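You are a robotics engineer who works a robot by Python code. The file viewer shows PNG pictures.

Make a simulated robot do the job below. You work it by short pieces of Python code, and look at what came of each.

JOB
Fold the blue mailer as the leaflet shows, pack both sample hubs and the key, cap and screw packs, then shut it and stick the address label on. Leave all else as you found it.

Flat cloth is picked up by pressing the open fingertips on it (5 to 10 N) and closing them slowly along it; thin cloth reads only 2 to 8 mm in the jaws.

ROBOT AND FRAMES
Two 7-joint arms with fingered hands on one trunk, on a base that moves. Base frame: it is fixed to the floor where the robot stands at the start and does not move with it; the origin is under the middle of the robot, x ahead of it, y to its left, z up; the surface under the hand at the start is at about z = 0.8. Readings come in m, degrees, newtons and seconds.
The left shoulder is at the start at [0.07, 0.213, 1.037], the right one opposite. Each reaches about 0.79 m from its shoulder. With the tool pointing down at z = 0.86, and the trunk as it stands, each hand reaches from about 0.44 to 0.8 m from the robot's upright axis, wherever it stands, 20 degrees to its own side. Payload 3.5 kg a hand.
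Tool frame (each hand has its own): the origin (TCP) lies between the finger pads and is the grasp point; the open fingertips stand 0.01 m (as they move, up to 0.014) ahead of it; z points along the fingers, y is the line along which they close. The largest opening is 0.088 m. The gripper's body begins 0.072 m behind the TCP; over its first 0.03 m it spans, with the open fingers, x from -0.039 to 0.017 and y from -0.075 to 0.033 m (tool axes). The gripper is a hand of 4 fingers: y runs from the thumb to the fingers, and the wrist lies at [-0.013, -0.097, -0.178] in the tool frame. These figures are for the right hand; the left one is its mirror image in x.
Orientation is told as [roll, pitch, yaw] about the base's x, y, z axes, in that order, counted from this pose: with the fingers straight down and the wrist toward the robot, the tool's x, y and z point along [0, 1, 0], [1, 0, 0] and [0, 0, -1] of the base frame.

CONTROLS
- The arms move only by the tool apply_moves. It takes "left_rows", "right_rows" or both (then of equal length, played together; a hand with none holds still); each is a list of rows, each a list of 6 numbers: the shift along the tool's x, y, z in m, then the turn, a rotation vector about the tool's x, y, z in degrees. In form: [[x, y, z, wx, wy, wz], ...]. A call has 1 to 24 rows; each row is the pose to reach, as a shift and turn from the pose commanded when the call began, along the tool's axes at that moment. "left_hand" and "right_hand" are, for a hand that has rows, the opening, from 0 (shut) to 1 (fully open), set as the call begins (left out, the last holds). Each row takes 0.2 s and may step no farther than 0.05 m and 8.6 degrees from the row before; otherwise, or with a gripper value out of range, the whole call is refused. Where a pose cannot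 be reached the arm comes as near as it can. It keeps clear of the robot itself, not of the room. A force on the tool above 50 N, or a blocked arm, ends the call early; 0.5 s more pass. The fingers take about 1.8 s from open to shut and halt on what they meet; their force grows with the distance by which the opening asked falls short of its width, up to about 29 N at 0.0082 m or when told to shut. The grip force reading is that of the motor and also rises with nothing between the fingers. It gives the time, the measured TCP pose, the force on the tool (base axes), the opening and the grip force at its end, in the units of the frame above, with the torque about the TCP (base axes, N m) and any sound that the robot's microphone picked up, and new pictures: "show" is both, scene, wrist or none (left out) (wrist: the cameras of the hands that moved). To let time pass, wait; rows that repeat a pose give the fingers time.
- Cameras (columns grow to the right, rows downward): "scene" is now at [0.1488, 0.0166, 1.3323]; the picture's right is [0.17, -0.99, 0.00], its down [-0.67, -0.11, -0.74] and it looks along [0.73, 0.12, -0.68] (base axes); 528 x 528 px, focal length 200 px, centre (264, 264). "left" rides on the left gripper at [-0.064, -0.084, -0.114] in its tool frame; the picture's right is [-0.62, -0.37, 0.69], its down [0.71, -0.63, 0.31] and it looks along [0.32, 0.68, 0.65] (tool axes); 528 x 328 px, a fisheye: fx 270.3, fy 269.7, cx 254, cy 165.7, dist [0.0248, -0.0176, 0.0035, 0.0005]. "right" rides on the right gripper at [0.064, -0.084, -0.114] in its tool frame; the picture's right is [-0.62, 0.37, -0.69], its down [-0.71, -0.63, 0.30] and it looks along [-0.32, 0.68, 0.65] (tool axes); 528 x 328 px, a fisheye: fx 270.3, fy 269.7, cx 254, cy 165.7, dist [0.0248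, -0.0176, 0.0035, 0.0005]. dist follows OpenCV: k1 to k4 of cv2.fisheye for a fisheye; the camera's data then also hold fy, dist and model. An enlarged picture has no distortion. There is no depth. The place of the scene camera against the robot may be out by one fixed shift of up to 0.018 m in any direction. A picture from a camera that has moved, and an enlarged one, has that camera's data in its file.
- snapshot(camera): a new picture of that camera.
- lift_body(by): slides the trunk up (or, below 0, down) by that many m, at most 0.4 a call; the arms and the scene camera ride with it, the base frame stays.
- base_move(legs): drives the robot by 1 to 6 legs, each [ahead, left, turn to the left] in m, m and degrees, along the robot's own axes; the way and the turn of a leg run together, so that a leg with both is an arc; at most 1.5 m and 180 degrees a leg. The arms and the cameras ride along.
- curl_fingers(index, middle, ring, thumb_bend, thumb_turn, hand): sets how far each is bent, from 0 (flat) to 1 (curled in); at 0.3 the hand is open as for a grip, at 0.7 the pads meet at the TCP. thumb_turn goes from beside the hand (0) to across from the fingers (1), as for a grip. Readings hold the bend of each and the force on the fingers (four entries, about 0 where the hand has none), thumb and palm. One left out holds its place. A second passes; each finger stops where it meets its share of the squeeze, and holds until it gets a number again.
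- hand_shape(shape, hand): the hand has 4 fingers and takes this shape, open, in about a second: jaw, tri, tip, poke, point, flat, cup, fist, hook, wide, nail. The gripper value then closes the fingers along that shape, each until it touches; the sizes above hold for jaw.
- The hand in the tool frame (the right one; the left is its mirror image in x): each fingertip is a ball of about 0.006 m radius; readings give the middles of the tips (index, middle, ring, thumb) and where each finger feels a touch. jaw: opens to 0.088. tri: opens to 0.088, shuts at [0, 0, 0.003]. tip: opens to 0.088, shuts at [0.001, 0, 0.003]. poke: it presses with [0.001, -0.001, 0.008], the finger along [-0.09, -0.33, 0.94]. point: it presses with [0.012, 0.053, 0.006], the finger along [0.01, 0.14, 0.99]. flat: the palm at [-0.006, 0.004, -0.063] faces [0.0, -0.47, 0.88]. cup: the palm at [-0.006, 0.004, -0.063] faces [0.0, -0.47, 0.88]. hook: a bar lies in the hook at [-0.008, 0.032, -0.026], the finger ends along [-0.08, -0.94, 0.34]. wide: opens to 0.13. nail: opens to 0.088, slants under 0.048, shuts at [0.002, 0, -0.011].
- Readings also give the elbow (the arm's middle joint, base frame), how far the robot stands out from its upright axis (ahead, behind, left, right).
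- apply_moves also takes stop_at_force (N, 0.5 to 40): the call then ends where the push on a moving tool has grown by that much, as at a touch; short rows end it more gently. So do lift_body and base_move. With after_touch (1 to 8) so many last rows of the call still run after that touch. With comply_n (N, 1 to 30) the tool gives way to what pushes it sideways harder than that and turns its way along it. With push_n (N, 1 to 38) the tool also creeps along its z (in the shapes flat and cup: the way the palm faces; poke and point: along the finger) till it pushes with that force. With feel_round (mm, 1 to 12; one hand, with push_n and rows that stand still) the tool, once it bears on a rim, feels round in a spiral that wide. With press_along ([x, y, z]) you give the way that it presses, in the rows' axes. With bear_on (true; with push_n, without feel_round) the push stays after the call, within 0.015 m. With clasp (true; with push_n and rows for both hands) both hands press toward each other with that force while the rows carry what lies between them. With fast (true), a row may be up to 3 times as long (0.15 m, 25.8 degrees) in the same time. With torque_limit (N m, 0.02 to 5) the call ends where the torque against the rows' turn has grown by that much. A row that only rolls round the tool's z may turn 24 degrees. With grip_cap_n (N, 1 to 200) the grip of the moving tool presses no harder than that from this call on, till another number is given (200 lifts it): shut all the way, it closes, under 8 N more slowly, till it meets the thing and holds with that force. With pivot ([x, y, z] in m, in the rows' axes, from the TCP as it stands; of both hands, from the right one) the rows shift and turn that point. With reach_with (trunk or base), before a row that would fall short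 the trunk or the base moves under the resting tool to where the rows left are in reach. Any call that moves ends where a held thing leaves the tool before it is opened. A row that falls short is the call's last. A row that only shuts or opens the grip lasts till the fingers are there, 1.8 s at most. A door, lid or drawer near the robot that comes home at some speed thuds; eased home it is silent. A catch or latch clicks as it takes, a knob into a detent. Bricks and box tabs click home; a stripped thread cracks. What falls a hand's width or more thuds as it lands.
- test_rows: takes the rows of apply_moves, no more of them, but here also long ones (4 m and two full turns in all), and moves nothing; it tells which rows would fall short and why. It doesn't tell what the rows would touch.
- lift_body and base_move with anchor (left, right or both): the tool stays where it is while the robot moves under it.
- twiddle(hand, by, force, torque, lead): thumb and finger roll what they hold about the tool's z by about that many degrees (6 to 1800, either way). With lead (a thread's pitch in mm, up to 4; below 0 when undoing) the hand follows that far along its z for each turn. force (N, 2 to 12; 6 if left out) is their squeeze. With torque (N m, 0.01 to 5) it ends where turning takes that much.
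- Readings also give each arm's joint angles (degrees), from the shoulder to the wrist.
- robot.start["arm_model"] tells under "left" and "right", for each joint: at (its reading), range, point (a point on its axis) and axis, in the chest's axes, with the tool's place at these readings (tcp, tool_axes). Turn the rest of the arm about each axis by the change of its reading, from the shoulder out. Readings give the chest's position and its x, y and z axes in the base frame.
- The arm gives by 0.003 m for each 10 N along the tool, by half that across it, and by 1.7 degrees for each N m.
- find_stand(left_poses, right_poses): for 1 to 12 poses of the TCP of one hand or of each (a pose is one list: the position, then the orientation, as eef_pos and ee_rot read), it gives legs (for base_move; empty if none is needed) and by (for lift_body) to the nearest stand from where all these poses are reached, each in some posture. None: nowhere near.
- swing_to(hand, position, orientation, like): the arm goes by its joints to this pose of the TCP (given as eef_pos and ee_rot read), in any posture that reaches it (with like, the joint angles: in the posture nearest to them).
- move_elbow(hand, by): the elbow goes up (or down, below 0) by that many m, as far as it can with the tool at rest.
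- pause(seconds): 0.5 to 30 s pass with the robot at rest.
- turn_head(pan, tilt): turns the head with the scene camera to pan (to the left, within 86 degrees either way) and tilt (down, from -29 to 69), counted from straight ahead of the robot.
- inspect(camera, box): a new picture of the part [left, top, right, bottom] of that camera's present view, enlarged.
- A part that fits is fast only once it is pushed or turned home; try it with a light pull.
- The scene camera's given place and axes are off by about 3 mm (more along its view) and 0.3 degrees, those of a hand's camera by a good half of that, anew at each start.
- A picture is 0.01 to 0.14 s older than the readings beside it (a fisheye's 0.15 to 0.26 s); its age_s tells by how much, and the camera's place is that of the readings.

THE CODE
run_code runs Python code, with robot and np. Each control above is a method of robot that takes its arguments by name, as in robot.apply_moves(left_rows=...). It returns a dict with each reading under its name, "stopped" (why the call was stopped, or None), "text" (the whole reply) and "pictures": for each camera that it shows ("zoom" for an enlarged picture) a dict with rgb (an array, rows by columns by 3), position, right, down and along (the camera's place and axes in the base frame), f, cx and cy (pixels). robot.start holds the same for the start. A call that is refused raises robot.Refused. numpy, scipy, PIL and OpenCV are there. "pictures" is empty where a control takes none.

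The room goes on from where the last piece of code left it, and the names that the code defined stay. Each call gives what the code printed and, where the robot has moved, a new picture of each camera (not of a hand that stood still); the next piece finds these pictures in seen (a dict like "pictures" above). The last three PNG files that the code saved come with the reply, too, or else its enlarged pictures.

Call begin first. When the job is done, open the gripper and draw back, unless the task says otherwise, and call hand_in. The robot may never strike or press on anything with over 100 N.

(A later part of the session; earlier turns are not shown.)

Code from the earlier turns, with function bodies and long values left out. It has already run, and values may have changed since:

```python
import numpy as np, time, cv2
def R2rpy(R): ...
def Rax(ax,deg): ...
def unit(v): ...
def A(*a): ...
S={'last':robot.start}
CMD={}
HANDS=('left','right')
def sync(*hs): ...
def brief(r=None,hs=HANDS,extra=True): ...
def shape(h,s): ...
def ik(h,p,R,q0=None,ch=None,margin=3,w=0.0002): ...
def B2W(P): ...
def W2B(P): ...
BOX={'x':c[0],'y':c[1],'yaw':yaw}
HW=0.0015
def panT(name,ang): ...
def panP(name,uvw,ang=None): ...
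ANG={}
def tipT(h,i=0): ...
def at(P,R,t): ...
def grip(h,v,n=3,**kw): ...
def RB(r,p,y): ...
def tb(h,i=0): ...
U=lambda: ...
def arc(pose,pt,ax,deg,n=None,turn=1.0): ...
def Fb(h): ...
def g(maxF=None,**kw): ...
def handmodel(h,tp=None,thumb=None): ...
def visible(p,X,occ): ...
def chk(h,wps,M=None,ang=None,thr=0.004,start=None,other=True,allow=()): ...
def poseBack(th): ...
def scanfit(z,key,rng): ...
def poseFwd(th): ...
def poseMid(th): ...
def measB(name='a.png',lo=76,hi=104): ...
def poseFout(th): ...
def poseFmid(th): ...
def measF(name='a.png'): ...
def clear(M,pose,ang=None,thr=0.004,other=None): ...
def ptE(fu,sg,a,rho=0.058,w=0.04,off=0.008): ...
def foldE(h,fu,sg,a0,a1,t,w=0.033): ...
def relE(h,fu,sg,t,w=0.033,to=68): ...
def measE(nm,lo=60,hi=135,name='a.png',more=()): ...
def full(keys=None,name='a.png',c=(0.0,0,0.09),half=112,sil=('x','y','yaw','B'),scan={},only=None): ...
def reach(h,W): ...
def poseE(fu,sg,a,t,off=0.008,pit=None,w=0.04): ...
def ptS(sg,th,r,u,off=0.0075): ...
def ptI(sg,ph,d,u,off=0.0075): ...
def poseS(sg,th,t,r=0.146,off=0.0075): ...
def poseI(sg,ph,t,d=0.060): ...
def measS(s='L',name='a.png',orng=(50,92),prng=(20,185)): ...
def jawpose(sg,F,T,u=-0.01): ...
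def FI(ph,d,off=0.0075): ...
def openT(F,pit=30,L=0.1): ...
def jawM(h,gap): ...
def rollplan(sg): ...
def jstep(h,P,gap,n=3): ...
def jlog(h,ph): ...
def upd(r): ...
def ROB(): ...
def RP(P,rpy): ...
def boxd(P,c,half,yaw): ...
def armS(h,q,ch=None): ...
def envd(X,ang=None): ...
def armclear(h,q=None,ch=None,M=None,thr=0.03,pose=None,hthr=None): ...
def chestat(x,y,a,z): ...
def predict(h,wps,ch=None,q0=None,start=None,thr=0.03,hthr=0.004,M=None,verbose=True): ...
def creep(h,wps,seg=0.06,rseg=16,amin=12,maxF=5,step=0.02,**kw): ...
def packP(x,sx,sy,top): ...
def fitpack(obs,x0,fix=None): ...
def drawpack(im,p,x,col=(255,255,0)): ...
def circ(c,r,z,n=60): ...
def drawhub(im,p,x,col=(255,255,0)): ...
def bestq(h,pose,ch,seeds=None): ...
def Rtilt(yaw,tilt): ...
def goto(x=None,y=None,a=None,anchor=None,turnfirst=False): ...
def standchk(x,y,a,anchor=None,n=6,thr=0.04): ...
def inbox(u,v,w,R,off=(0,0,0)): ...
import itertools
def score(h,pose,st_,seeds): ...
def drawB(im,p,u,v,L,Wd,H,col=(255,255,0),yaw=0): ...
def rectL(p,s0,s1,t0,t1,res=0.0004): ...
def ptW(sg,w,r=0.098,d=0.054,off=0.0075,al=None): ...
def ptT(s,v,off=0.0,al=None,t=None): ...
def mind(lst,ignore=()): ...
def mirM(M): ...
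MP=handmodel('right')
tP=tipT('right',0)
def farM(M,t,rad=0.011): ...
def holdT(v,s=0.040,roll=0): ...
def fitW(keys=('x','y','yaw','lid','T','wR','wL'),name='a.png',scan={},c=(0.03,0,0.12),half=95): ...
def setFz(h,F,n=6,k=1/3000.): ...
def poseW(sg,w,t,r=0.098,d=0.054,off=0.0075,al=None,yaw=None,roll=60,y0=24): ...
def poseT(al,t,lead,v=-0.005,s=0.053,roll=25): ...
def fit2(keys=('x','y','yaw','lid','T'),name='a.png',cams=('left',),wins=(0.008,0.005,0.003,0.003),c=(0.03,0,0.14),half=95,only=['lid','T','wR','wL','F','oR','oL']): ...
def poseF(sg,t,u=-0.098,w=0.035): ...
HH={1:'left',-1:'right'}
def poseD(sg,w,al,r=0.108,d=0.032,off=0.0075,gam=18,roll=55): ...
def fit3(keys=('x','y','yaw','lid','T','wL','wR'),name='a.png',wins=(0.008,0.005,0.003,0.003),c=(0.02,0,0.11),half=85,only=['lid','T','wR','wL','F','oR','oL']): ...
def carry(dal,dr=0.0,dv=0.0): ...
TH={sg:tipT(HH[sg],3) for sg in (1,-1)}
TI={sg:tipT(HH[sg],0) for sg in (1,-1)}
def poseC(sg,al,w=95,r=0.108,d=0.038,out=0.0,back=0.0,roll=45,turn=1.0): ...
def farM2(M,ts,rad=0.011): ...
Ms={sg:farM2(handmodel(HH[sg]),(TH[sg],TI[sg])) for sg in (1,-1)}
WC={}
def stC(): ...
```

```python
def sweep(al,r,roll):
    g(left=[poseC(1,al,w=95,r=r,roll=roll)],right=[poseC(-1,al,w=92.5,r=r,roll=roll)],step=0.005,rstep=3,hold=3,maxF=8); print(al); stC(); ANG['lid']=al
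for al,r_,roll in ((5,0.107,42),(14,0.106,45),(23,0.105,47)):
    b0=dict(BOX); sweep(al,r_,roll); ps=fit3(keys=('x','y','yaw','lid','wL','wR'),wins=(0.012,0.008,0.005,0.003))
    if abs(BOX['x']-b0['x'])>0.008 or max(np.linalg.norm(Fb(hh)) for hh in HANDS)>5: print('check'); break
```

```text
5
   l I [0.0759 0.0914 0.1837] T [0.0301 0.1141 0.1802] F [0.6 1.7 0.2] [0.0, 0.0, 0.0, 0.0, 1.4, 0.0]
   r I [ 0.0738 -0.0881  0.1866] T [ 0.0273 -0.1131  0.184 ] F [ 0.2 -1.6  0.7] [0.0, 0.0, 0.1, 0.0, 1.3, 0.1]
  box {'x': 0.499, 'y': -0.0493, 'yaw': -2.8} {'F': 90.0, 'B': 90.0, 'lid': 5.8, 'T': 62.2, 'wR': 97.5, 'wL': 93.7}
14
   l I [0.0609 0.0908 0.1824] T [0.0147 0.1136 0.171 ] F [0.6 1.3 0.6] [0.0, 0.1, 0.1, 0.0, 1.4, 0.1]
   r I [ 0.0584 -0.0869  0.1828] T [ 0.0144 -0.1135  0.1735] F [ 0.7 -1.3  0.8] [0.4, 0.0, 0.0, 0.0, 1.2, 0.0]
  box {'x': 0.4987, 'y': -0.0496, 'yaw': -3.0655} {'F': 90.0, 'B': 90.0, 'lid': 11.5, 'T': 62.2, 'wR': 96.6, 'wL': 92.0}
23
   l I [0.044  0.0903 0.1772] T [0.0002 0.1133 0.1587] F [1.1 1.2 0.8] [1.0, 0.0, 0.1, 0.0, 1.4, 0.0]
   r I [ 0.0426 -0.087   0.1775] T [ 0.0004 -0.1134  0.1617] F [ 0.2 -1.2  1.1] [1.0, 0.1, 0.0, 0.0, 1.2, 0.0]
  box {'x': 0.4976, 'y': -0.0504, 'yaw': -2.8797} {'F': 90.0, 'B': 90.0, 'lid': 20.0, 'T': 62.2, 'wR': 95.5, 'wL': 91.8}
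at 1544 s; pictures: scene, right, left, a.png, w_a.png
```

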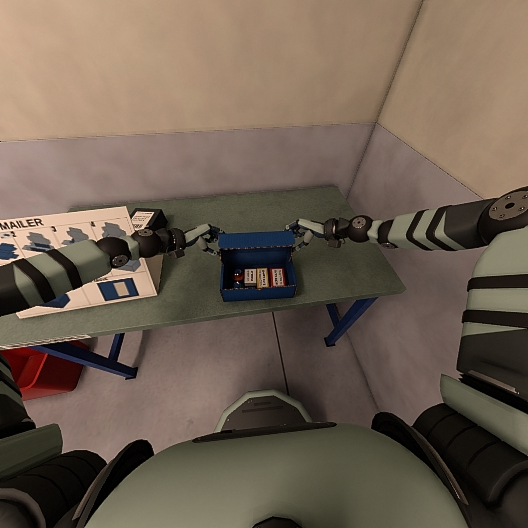

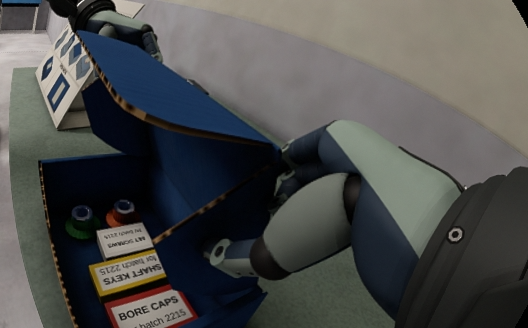

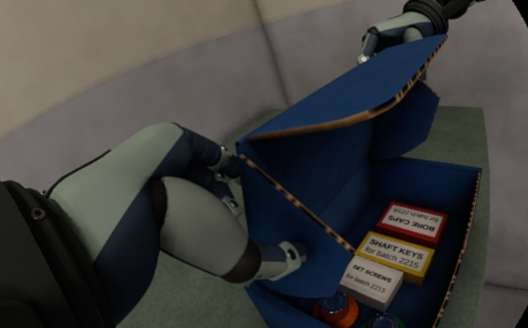

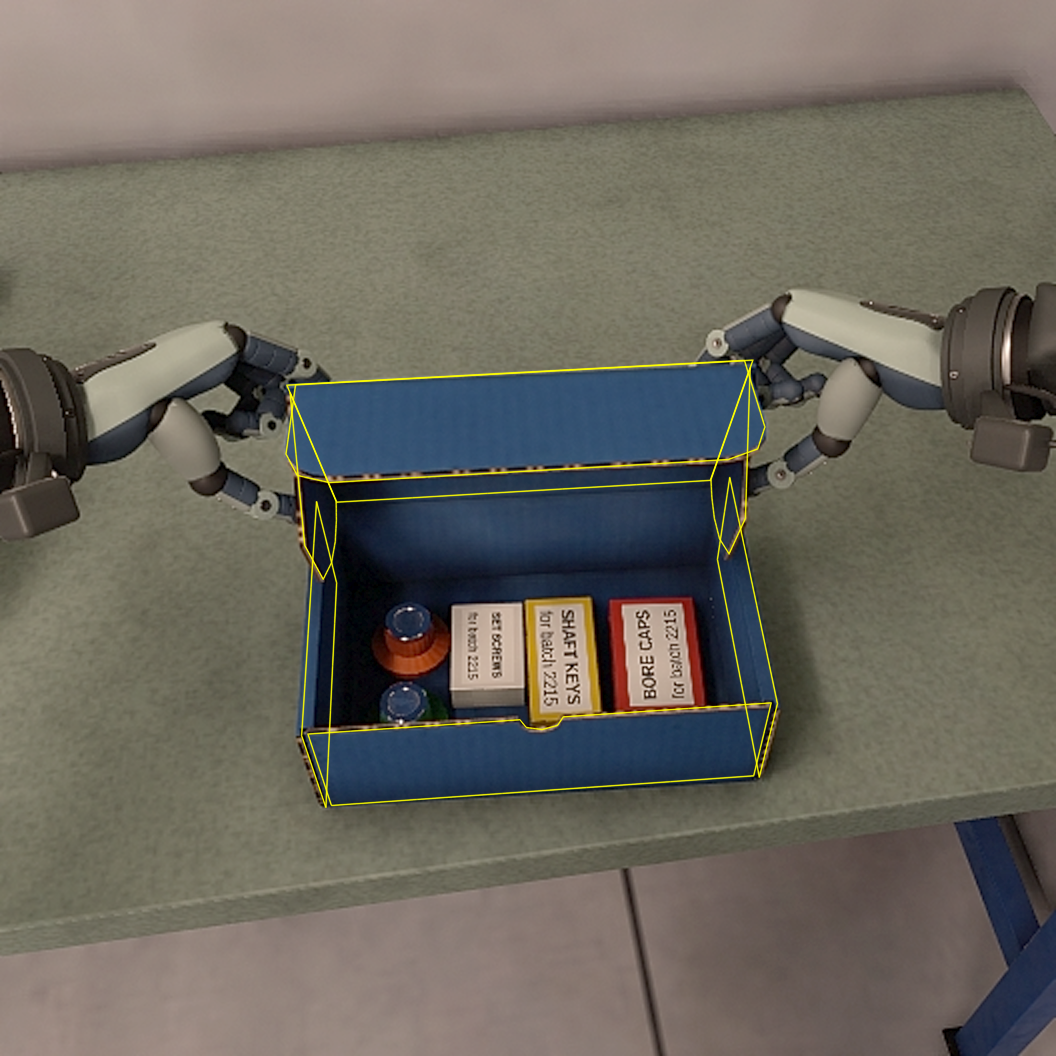

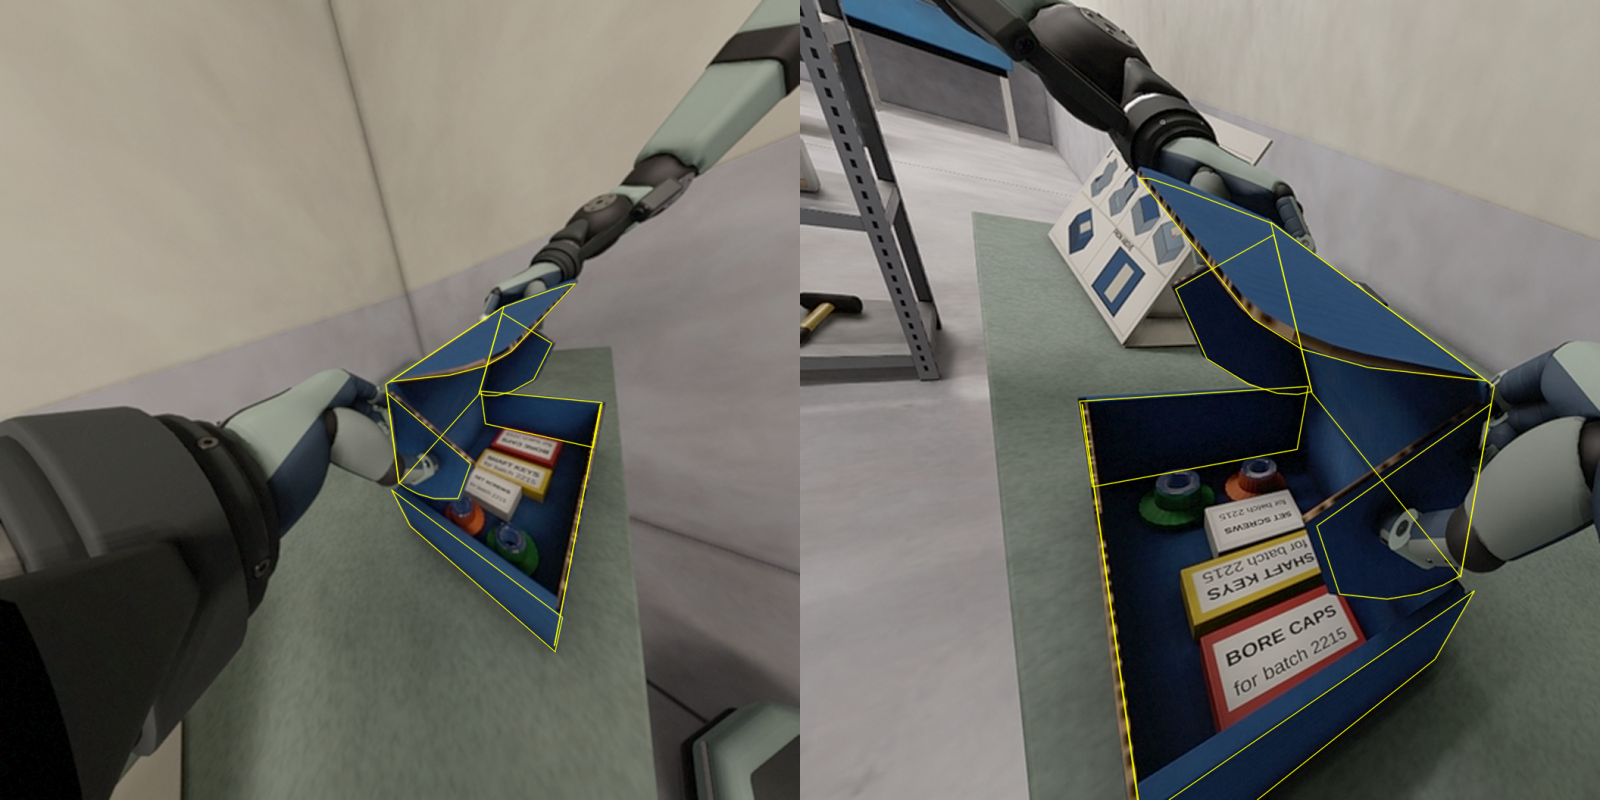

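```python
for al,r_,roll in ((32,0.105,49),(41,0.105,51),(50,0.106,53),(57,0.108,54)):
    b0=dict(BOX); sweep(al,r_,roll); ANG['lid']=al-3; ps=fit3(keys=('x','y','yaw','lid','wL','wR'),wins=(0.012,0.008,0.005,0.003))
    if abs(BOX['x']-b0['x'])>0.008 or max(np.linalg.norm(Fb(hh)) for hh in HANDS)>5: print('check'); break
```

```text
32
   l I [0.0306 0.0909 0.1722] T [-0.0097  0.1133  0.1473] F [1.  1.6 1.4] [1.8, 0.1, 0.1, 0.1, 1.6, 0.0]
   r I [ 0.0289 -0.0874  0.1719] T [-0.0102 -0.114   0.1496] F [ 0.1 -1.1  0.8] [0.9, 0.1, 0.0, 0.1, 1.1, 0.0]
  box {'x': 0.4957, 'y': -0.0504, 'yaw': -3.4321} {'F': 90.0, 'B': 90.0, 'lid': 28.2, 'T': 62.2, 'wR': 97.3, 'wL': 92.6}
41
   l I [0.0151 0.0892 0.1618] T [-0.0216  0.1133  0.1305] F [1.1 1.7 1.1] [1.7, 0.0, 0.0, 0.1, 1.3, 0.1]
   r I [ 0.0139 -0.0869  0.1627] T [-0.0198 -0.1119  0.1341] F [ 0.2 -1.4  0.9] [0.8, 0.1, 0.0, 0.1, 1.3, 0.0]
  box {'x': 0.4926, 'y': -0.0497, 'yaw': -3.5744} {'F': 90.0, 'B': 90.0, 'lid': 37.7, 'T': 62.2, 'wR': 97.5, 'wL': 91.9}
50
   l I [0.0015 0.0893 0.1522] T [-0.0293  0.1139  0.1144] F [1.7 0.9 1.1] [1.5, 0.0, 0.1, 0.0, 1.1, 0.0]
   r I [ 0.     -0.0878  0.1526] T [-0.0292 -0.1142  0.1188] F [ 0.3 -1.5  0.9] [1.2, 0.0, 0.1, 0.0, 1.3, 0.0]
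  box {'x': 0.489, 'y': -0.0496, 'yaw': -3.6992} {'F': 90.0, 'B': 90.0, 'lid': 46.7, 'T': 62.2, 'wR': 97.3, 'wL': 94.7}
57
   l I [-0.007   0.0913  0.1441] T [-0.0329  0.1143  0.1047] F [0.6 1.7 0.9] [1.4, 0.1, 0.0, 0.1, 1.4, 0.0]
   r I [-0.008  -0.0864  0.1449] T [-0.0331 -0.1131  0.1072] F [ 1.  -1.2  0.8] [1.2, 0.0, 0.1, 0.0, 1.5, 0.0]
  box {'x': 0.4847, 'y': -0.0496, 'yaw': -3.7381} {'F': 90.0, 'B': 90.0, 'lid': 54.0, 'T': 62.2, 'wR': 98.3, 'wL': 94.8}
at 1551 s; pictures: scene, right, left, a.png, w_a.png
```

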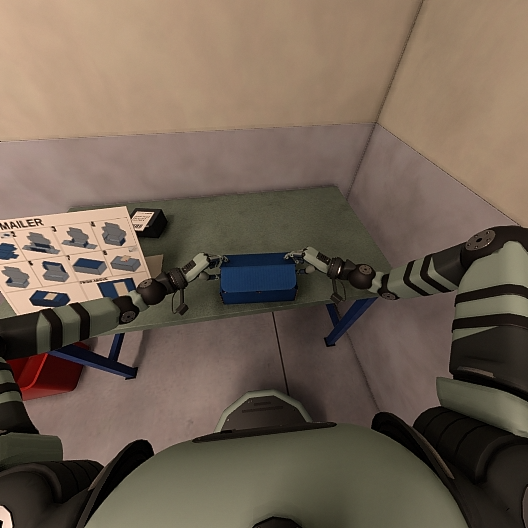

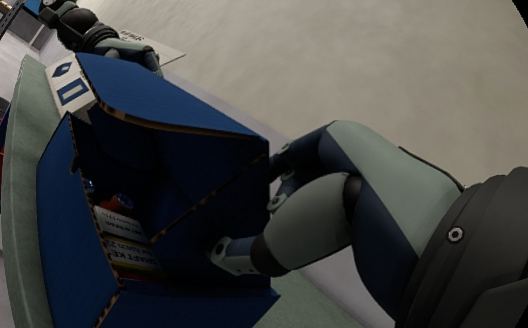

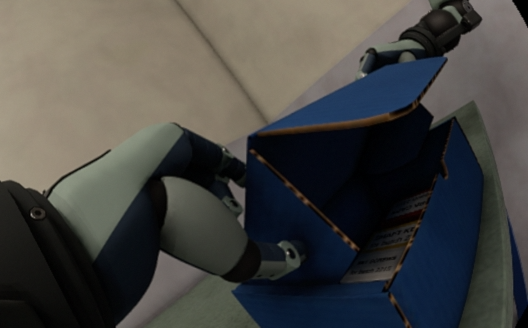

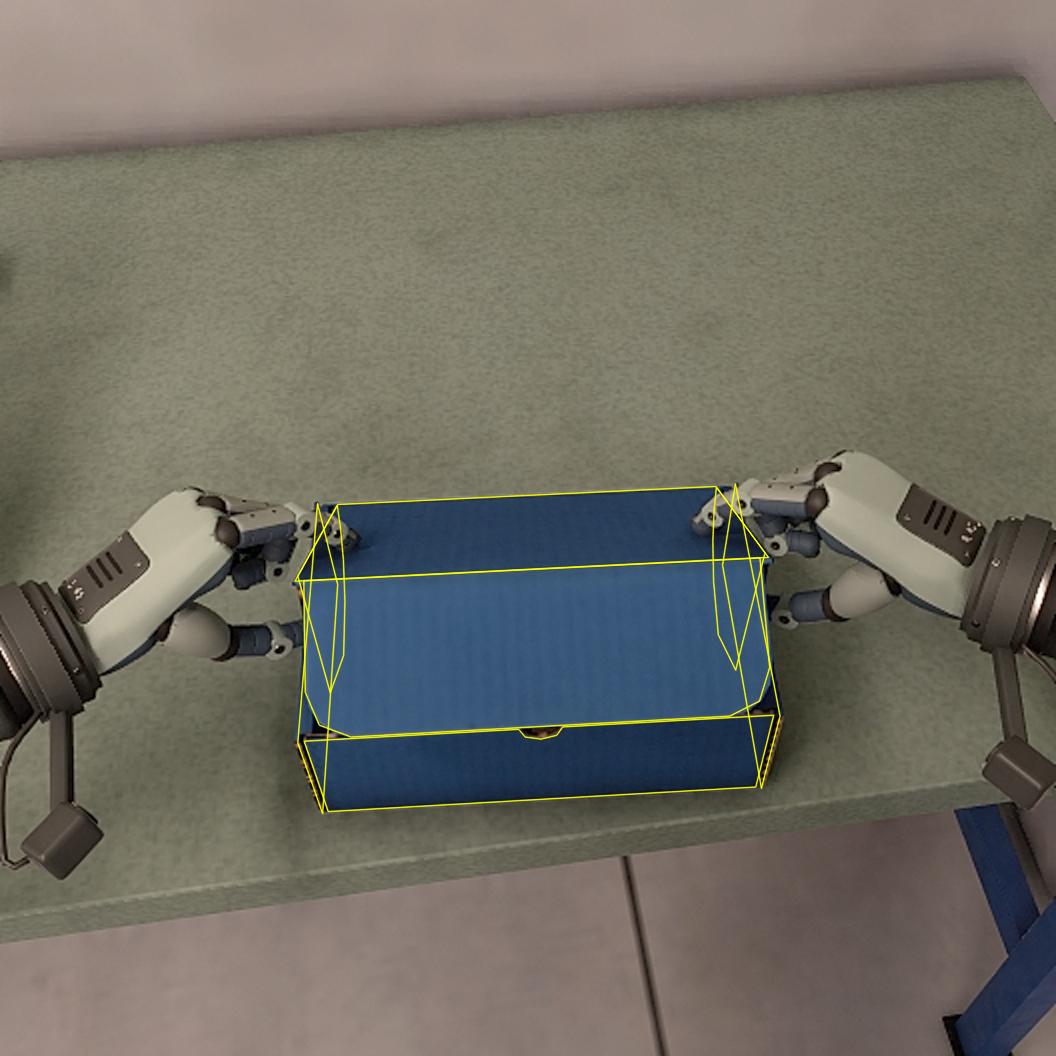

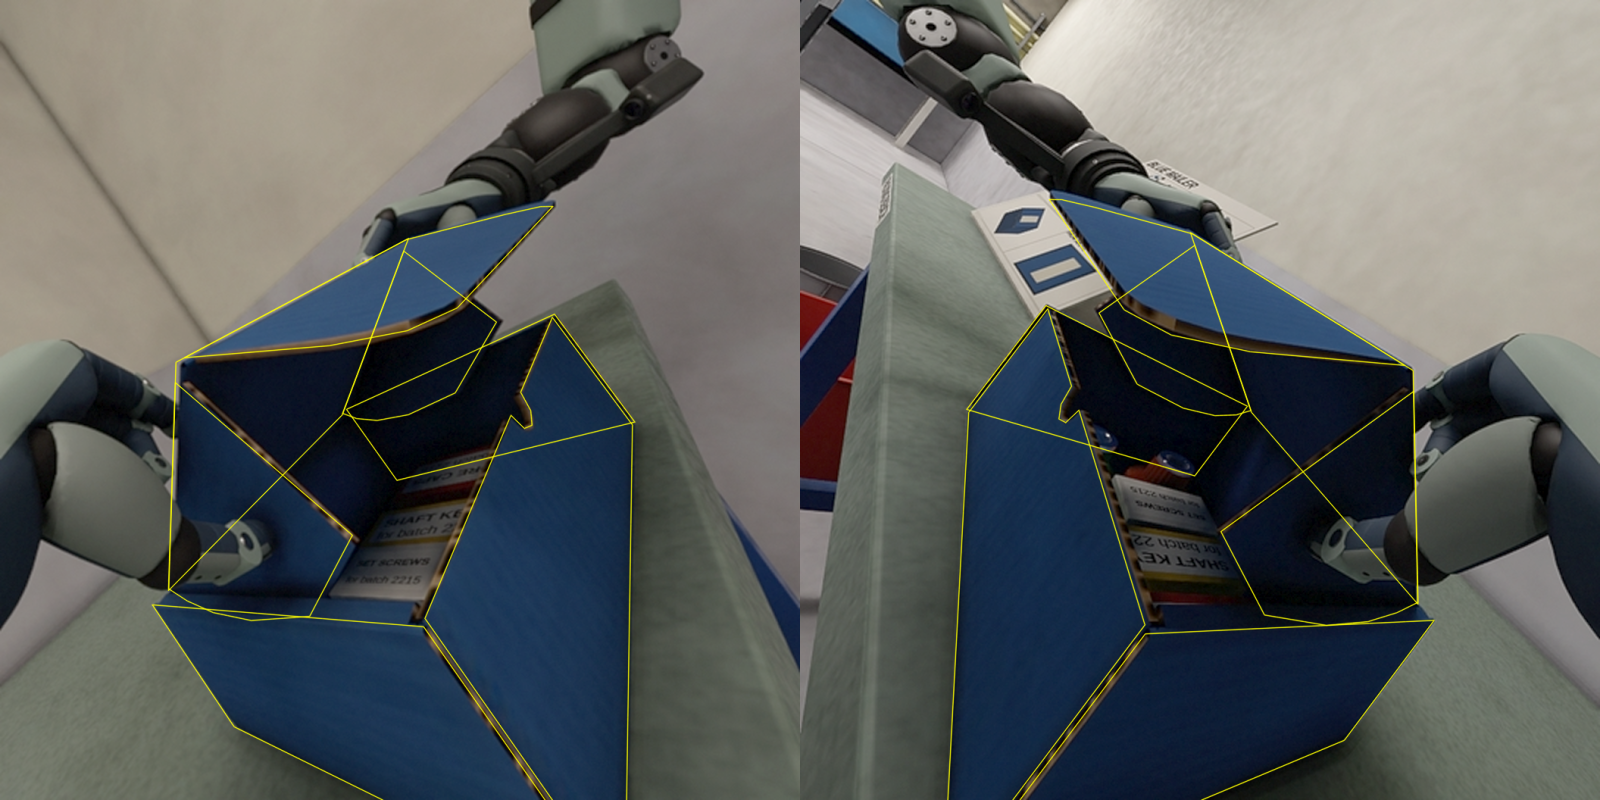

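```python
g(right=[poseC(-1,57,w=92,out=0.006,back=0.003,roll=54),poseC(-1,57,w=92,out=0.02,back=0.012,roll=54),poseC(-1,57,w=92,out=0.06,back=0.03,roll=50)],step=0.006,hold=2,maxF=5); ANG['wR']=89
stC(); ps=fit3(keys=('x','y','yaw','lid','T','F'),wins=(0.01,0.006,0.004,0.003))
src='''
def poseK(al,t,sf=0.038,st_=0.046,v=0.012,up=0.0,roll=0):
    a=dict(ANG,lid=al,T=t); F=panP('lid',(0.304-sf,v,HW-0.0075),a); T=panP('T',(0.304+st_,v,HW-0.0075),a)
    y=unit(F-T); x=U()@A(0,1,0); R=np.c_[x,y,np.cross(x,y)]; R=Rax(y,roll+1e-9)@R
    return ((F+T)/2-R@A(0,0,0.003+up),R),np.linalg.norm(F-T)-0.012
'''
open('lib12.py','a').write(src); exec(src)
for al,t in ((50,62),(52,85),(55,100),(60,106),(68,106)):
    P,gap=poseK(al,t); q,e,ea=ik('right',*P); print(al,t,P[0].round(3),R2rpy(P[1]).round(),round(gap,4),round(e+ea/300,4),q.round(),[c for c in clear(jawM('right',gap),P,dict(ANG,lid=al,T=t),0.008)], 'tip',W2B(ptT(0.072,0,al=al,t=t)).round(4))
MPL=mirM(MP); tPL=tP*A(-1,1,1); L=[]
for rpy in itertools.product((-25,-10,0,10),(-20,0,15),(-60,-75,-90)):
    P=at(B2W([0.0848,0.025,0.055]),RB(*rpy),tPL); c=clear(farM(MPL,tPL),P,dict(ANG,lid=52),0.02); q,e,ea=ik('left',*P); L.append((mind(c),rpy,round(e+ea/300,3),c))
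L.sort(key=lambda x:-x[0]+1000*x[2])
for l in L[:8]: print(l)
```

```text
l I [-0.0024  0.0904  0.1438] T [-0.0294  0.114   0.104 ] F [0.6 1.  1.7] [1.7, 0.1, 0.0, 0.0, 1.3, 0.1]
   r I [ 0.0066 -0.1472  0.1695] T [-0.0191 -0.1727  0.1325] F [-0.1 -0.   0. ] [0.0, 0.1, 0.0, 0.0, 0.0, 0.0]
  box {'x': 0.4831, 'y': -0.0504, 'yaw': -4.009} {'F': 92.4, 'B': 90.0, 'lid': 53.5, 'T': 60.4, 'wR': 89.0, 'wL': 94.8}
50 62 [ 0.441 -0.035  0.963] [ 0.  6. -4.] 0.0678 0.0 [150. -20.  28. 107.  16. -11.  29.] ['index-lid -0', 'middle-lid -0', 'ring-lid 2', 'thumb-T 0'] tip [-0.1047 -0.      0.1479]
52 85 [ 0.441 -0.035  0.951] [ 0. -9. -4.] 0.0603 0.0001 [147. -20.  37. 116.  34.  11.  35.] ['index-lid -0', 'middle-lid -0', 'ring-lid 2', 'thumb-T -0'] tip [-0.0903  0.      0.1182]
55 100 [ 0.442 -0.035  0.94 ] [  0. -20.  -4.] 0.0538 0.0001 [  82.   15.   69.  117.  -73.  109. -140.] ['index-lid -0', 'middle-lid -0', 'ring-lid 2', 'thumb-T -0'] tip [-0.0763  0.      0.0993]
60 106 [ 0.439 -0.035  0.928] [  0. -29.  -4.] 0.0509 0.0 [  90.   12.   55.  120.  -63.  105. -116.] ['index-lid -0', 'middle-lid -0', 'ring-lid 1', 'thumb-T -0'] tip [-0.0703  0.      0.0836]
68 106 [ 0.433 -0.035  0.911] [  0. -37.  -4.] 0.0509 0.0 [ 98.   4.  40. 120. -54. 106. -91.] ['thumb-F 5', 'index-lid -0', 'middle-lid -0', 'ring-lid 1', 'thumb-T -0'] tip [-0.0696 -0.      0.0631]
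(-5, (-10, 15, -60), np.float64(0.0), ['index-B 5', 'middle-B 16', 'thumb-B -5', 'index-lid 10', 'middle-lid 17', 'thumb-lid -5'])
(-4, (-25, 0, -60), np.float64(0.002), ['index-B 6', 'middle-B 18', 'thumb-B -4', 'index-lid 11', 'middle-lid 19', 'thumb-lid -3'])
(-7, (-10, 0, -75), np.float64(0.0), ['index-B 2', 'middle-B 14', 'thumb-B -7', 'index-lid 5', 'middle-lid 14', 'thumb-lid -7'])
(-8, (-10, 0, -60), np.float64(0.0), ['index-B 3', 'middle-B 13', 'thumb-B -7', 'index-lid 7', 'middle-lid 14', 'thumb-lid -8'])
(-8, (0, 0, -75), np.float64(0.0), ['index-B -0', 'middle-B 10', 'thumb-B -7', 'index-lid 0', 'middle-lid 10', 'thumb-lid -8', 'cam-lid 11', 'cam-T 20', 'cam-wL 13'])
(-8, (0, 0, -90), np.float64(0.0), ['index-B -2', 'middle-B 10', 'thumb-B -8', 'index-lid -2', 'middle-lid 10', 'thumb-lid -8'])
(-8, (0, 15, -60), np.float64(0.0), ['index-B 3', 'middle-B 13', 'thumb-B -7', 'index-lid 6', 'middle-lid 13', 'thumb-lid -8'])
(-8, (0, 15, -75), np.float64(0.0), ['index-B 1', 'middle-B 11', 'thumb-B -7', 'index-lid 2', 'middle-lid 12', 'thumb-lid -8'])
at 1554 s; pictures: scene, right, left, a.png, w_a.png
```

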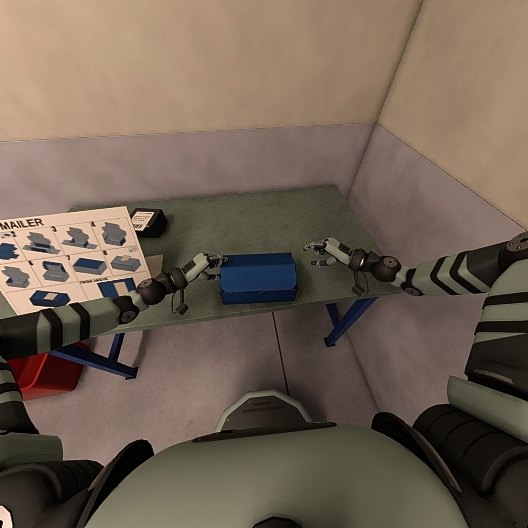

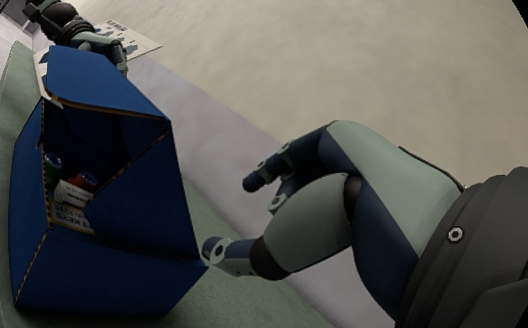

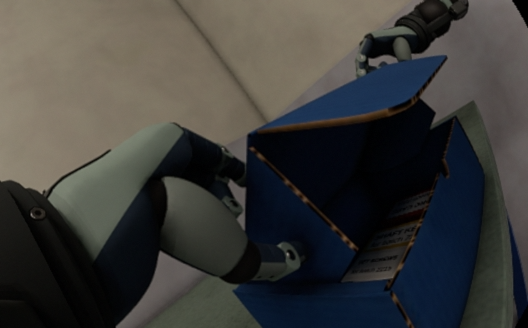

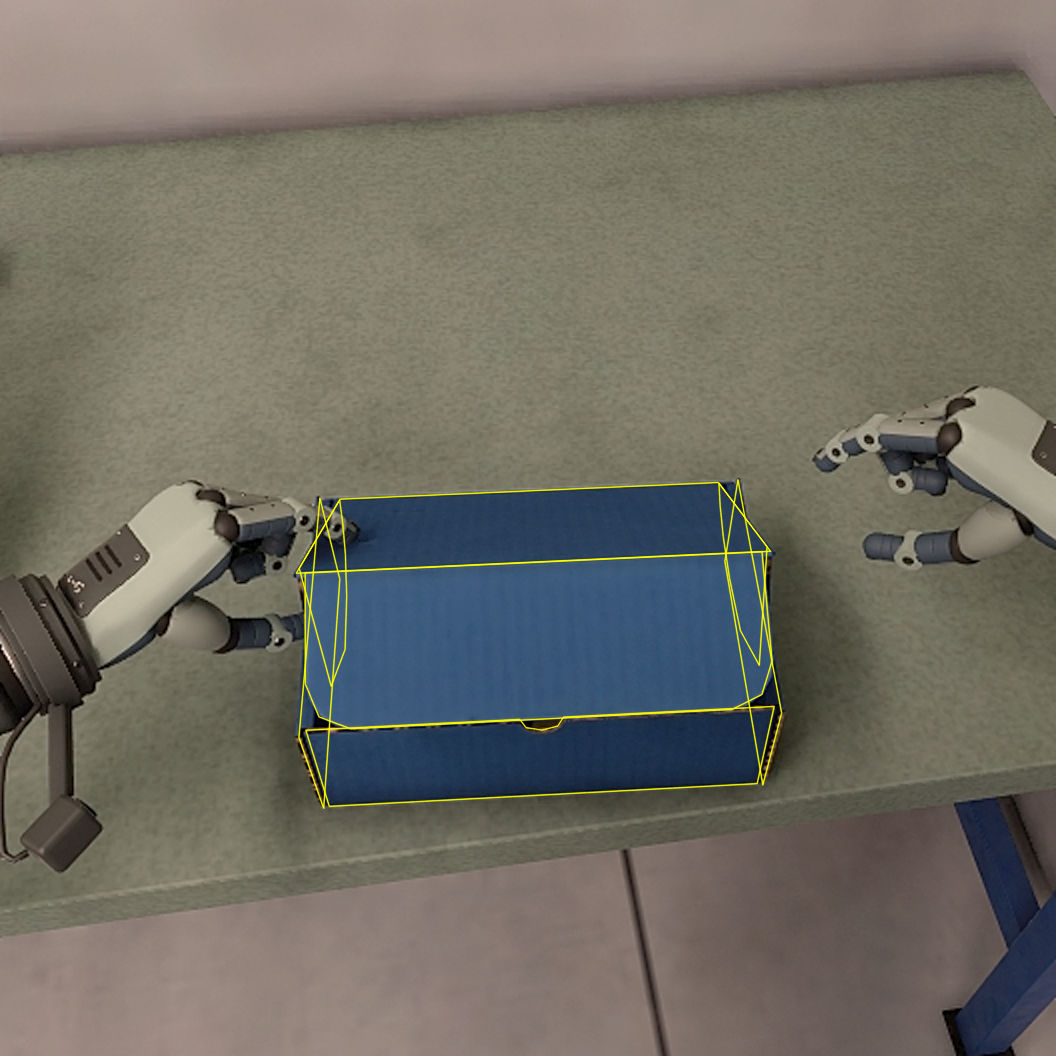

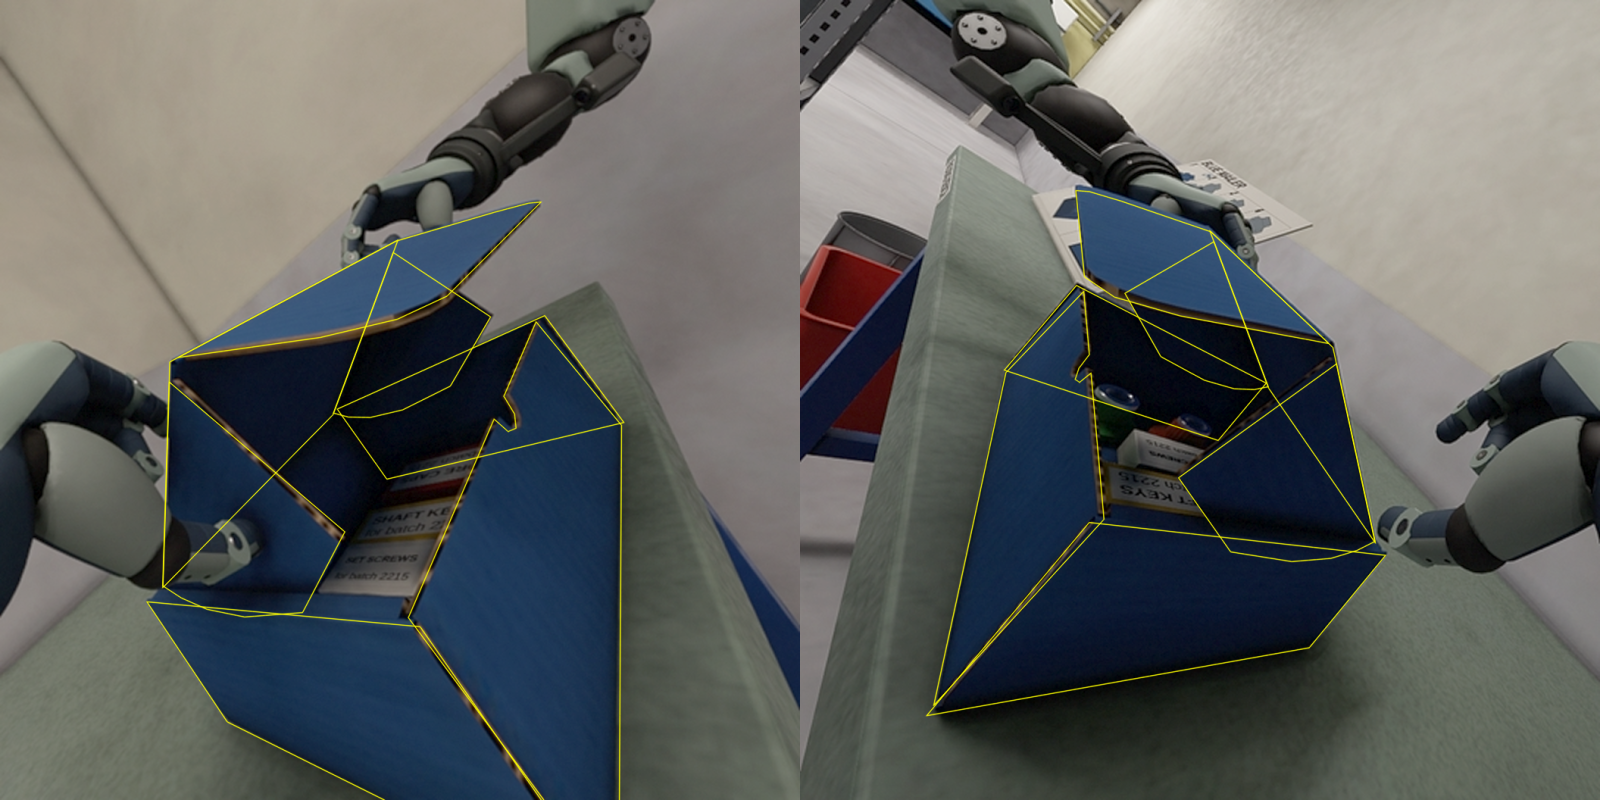

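```python
ANG['F']=92.6
creep('right',[(B2W([-0.08,-0.22,0.17]),RB(35,-15,10))],amin=10)
shape('right','point'); tRp=tipT('right',0); MPt=handmodel('right')
if not standchk(-0.11,0.0,0.0,'both',thr=-0.005): goto(-0.11,0.0,0.0,'both')
stC(); ps=fit3(keys=('x','y','yaw','lid','T','F'),wins=(0.01,0.006,0.004,0.003),name=None)
def poseU(al,t,rpy,s=0.06,v=0.0,off=0.0075): return at(ptT(s,v,off,al=al,t=t),RB(*rpy),tRp)
L=[]
for rpy in itertools.product((15,30,45),(-15,-30,-45),(0,15)):
    cs=[clear(farM(MPt,tRp),poseU(al,t,rpy),dict(ANG,lid=al,T=t),0.02) for al,t in ((53,62),(53,108),(66,108))]
    q,e,ea=ik('right',*poseU(66,108,rpy)); L.append((min(mind(c) for c in cs),rpy,round(e+ea/300,3),q.round(),[mind(c) for c in cs]))
L.sort(key=lambda x:-x[0]+1000*x[2])
for l in L[:8]: print(l)
```

```text
right at [0.3874, -0.2633, 0.9711] [35.2, -15.4, 5.7] q [151  38 -27 129 -46   1 -43] {}
standchk {}
base [-0.111, -0.0015, -0.1] None
   l I [-0.0017  0.0894  0.1438] T [-0.0274  0.1129  0.1048] F [0.8 1.7 0.9] [0.9, 0.1, 0.0, 0.0, 1.5, 0.1]
   r I [-0.0356 -0.2022  0.1915] T [-0.0654 -0.2173  0.2039] F [-0.9 -0.8  0.8] [0.0, 0.1, 0.1, 0.0, 0.0, 0.0]
  box {'x': 0.4825, 'y': -0.0516, 'yaw': -3.7591} {'F': 91.9, 'B': 90.0, 'lid': 53.4, 'T': 60.8, 'wR': 89.0, 'wL': 94.8}
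(8, (15, -30, 0), np.float64(0.0), array([103.,  10.,  22., 125., -38.,  85., -50.]), [12, 10, 8])
(8, (15, -45, 0), np.float64(0.0), array([101., -13.,   6., 117., -33., 102., -25.]), [11, 12, 8])
(7, (15, -30, 15), np.float64(0.0), array([102.,  11.,   7., 122., -71.,  61., -77.]), [11, 9, 7])
(6, (15, -15, 0), np.float64(0.0), array([126., -13.,  25., 127.,  32.,  53.,  43.]), [12, 8, 6])
(6, (15, -45, 15), np.float64(0.0), array([  71.,   32.,   38.,  112.,  -81.,   40., -121.]), [10, 10, 6])
(6, (30, -30, 0), np.float64(0.0), array([ 86.,  23.,  25., 119., -81.,  59., -94.]), [10, 9, 6])
(5, (30, -15, 0), np.float64(0.0), array([115.,  12.,  16., 127., -24.,  59., -18.]), [11, 7, 5])
(5, (30, -30, 15), np.float64(0.0), array([ 98.,  22.,   9., 116., -69.,  40., -72.]), [9, 7, 5])
at 1562 s; pictures: scene, right, 1650_zoom.png, 1652_zoom.png, 1654_zoom.png
```

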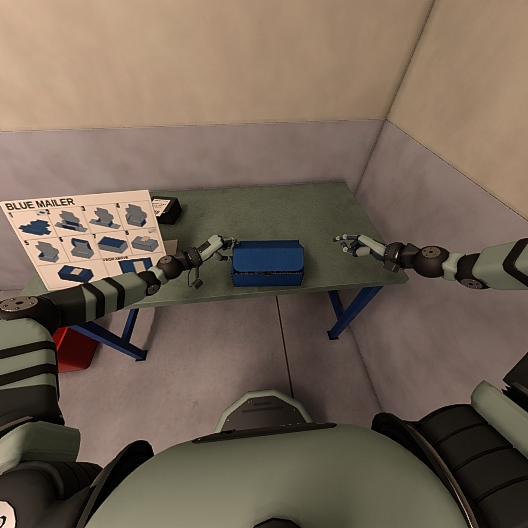

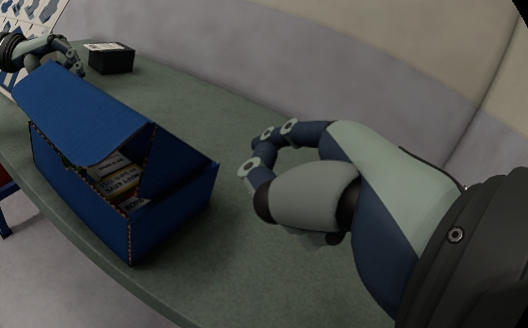

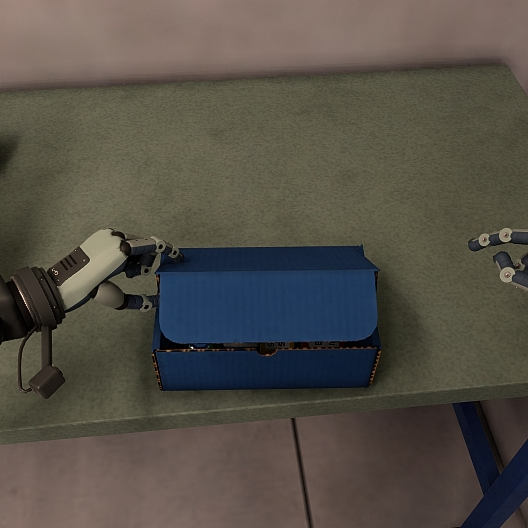

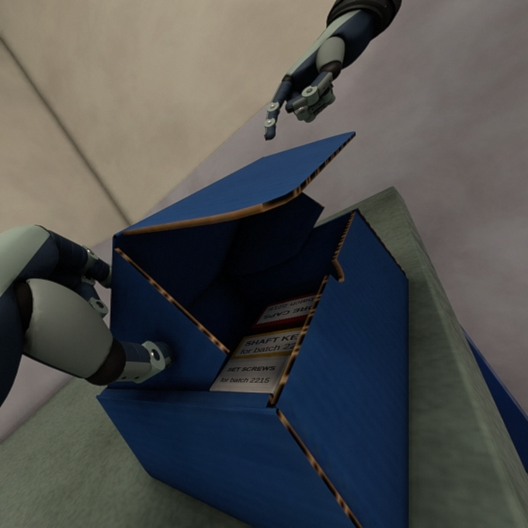

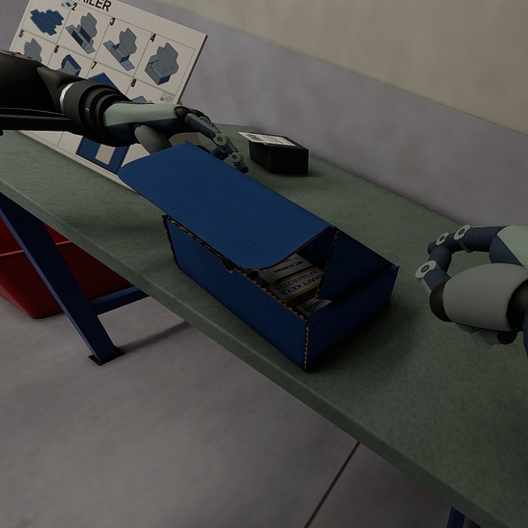

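```python
ML=handmodel('left'); tIL=tipT('left',0)
Rl,_=panT('lid',dict(ANG,lid=55)); er=U()@Rl@A(1,0,0); tip0=CMD['left'][0]+CMD['left'][1]@tIL
for sgn in (1,-1):
    P=arc(CMD['left'],tip0,er,sgn*28,1)[0]
    if W2B(P[0]+P[1]@tipT('left',3))[1]>0.12: break
Wp=arc(CMD['left'],tip0,er,sgn*28,7); RLh=Wp[-1][1]; print(R2rpy(RLh).round(),W2B(Wp[-1][0]+RLh@tipT('left',3)))
def poseH(al,r=0.108,v=0.088,off=0.0075,R=None): return at(panP('lid',(0.154+r,v,HW-off),dict(ANG,lid=al)),RLh if R is None else R,tIL)
for al in (54,62,70,80,90): print(al,clear(farM(ML,tIL),poseH(al),dict(ANG,lid=al,T=100,wL=89),0.008))
print(reach('left',Wp+[poseH(70)])); predict('left',Wp+[poseH(70)],hthr=-1)
g(left=Wp,step=0.005,rstep=4,hold=3,maxF=5); ANG['wL']=89; stC()
rpyU=(30,-25,0)
WR=[at(B2W([-0.15,-0.12,0.18]),RB(*rpyU),tRp),poseU(53,61,rpyU,off=0.035),poseU(53,61,rpyU,off=0.012)]
print(chk('right',WR,thr=0.006),reach('right',WR+[poseU(54,85,rpyU),poseU(58,108,rpyU),poseU(67,108,rpyU)]))
creep('right',WR[:2],amin=10); g(right=[WR[2]],step=0.008,hold=2,maxF=4)
ps=fit3(keys=('x','y','yaw','lid','T','F'),wins=(0.01,0.006,0.004,0.003))
```

```text
[ -3. -30. -72.] [-0.0169  0.1333  0.1183]
54 []
62 []
70 []
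80 ['thumb-eFL 6', 'thumb-oL 2', 'thumb-sL 3']
90 ['thumb-eFL 5', 'thumb-oL 2']
True
pred left {} ikerr 0.0000 q [ 98  37  50  81 -14 -32 -87]
   l I [0.0001 0.0895 0.1427] T [-0.0185  0.1342  0.1177] F [ 0.4 -0.4  0.6] [1.0, 0.0, 0.0, 0.0, 0.0, 0.0]
   r I [-0.0359 -0.2012  0.1913] T [-0.0658 -0.2162  0.2037] F [ 0.1 -0.   0.4] [0.0, 0.0, 0.0, 0.0, 0.0, 0.0]
right hand would fall short: row 1, 2, 3 (row 1: joint 4 at its end (1 is at the shoulder); short by 0.045 m and 5.0 degrees; another posture of the arm reaches the last pose; with reach_with the robot looks for a place from which the rows are in reach)
{'index-T': (2, 1.0)} False
  !! off right [ 0.0355 -0.0305  0.0053] 4.5
  >> right hand out of reach, approached as far as the arm can: row 1 (row 1: joint 4 at its end (1 is at the shoulder); short by 0.012 m and 1.0 degrees)
L p [0.4811, 0.0619, 0.9326] rot [-3.3, -29.8, -72.1] F [1.0, 1.0, 1.1] gap 0.0389 ff [1.4, 0.1, 0.0, 0.0, 0.1, 0.1] q [100, 35, 51, 76, -14, -35, -84]
R p [0.3129, -0.1982, 0.9542] rot [31.3, -22.1, -1.0] F [0.4, -0.9, 0.8] gap 0.0807 ff [0.1, 0.1, 0.1, 0.1, 0.0, 0.0] q [141, 38, -25, 144, -61, 28, -65]
  >> right hand out of reach, approached as far as the arm can: row 1 (row 1: joint 4 at its end (1 is at the shoulder); short by 0.012 m and 1.0 degrees)
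Traceback (most recent call last):
  File "code177", line 14, in <module>
    creep('right',WR[:2],amin=10); g(right=[WR[2]],step=0.008,hold=2,maxF=4)
    ~~~~~^^^^^^^^^^^^^^^^^^^^^^^^
  File "code34", line 7, in g
    if 'out of reach' in r['text'] or (r.get('stopped') and not kw.get('stop_at_force')): brief(r); raise Abort('short/stopped')
                                                                                                    ^^^^^^^^^^^^^^^^^^^^^^^^^^^^
Abort: short/stopped
at 1567 s; pictures: scene, right, left
```

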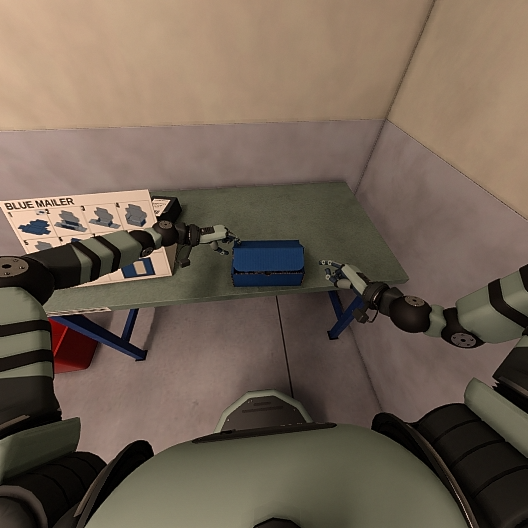

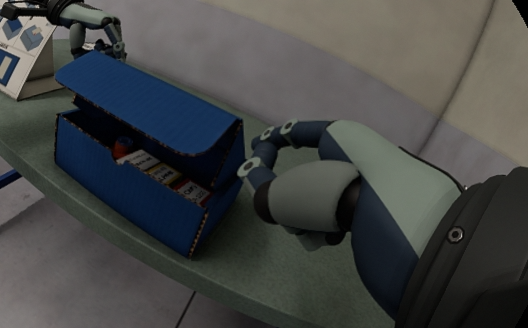

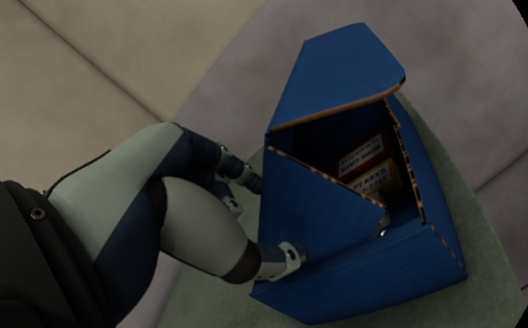

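```python
sync()
if not standchk(-0.15,0.0,0.0,'both',thr=-0.005): goto(-0.15,0.0,0.0,'both')
stC(); brief()
ps=fit3(keys=('x','y','yaw','lid','T','F'),wins=(0.01,0.006,0.004,0.003),name=None)
rpyU=(30,-20,0)
WR=[at(B2W([-0.12,-0.11,0.185]),RB(*rpyU),tRp),poseU(53,61,rpyU,off=0.03),poseU(53,61,rpyU,off=0.013)]
c=chk('right',WR,thr=0.002); ok=reach('right',WR+[poseU(54,85,rpyU),poseU(58,108,rpyU),poseU(67,108,rpyU)]); print(c,ok,reach('left',[poseH(70)]))
if ok and not c:
    creep('right',WR[:2],amin=10); g(right=[WR[2]],step=0.008,hold=2,maxF=4)
    ps=fit3(keys=('x','y','yaw','lid','T','F'),wins=(0.01,0.006,0.004,0.003))
```

```text
standchk {}
base [-0.1506, 0.0034, 0.0] None
   l I [0.0001 0.0925 0.1438] T [-0.0182  0.1365  0.1186] F [0.8 0.2 0.3] [0.9, 0.0, 0.0, 0.0, 0.1, 0.0]
   r I [-0.1144 -0.1437  0.1799] T [-0.1475 -0.1535  0.1891] F [-0.2 -0.3 -0.3] [0.0, 0.0, 0.0, 0.0, 0.0, 0.1]
L p [0.4815, 0.0638, 0.9335] rot [-3.3, -29.7, -72.2] F [0.8, 0.1, 0.3] gap 0.0404 ff [0.9, 0.0, 0.0, 0.0, 0.1, 0.0] q [95, 28, 54, 60, -15, -43, -81]
R p [0.3124, -0.1957, 0.9548] rot [31.4, -22.1, -1.0] F [-0.2, -0.3, -0.3] gap 0.0807 ff [0.0, 0.0, 0.0, 0.0, 0.0, 0.1] q [139, 32, -20, 136, -57, 29, -52]
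  box {'x': 0.4815, 'y': -0.051, 'yaw': -3.6621} {'F': 92.6, 'B': 90.0, 'lid': 53.1, 'T': 58.7, 'wR': 89.0, 'wL': 89.0}
{'index-T': (0, 1.0)} True True
at 1569 s; pictures: scene, 1665_zoom.png, 1667_zoom.png, 1669_zoom.png
```

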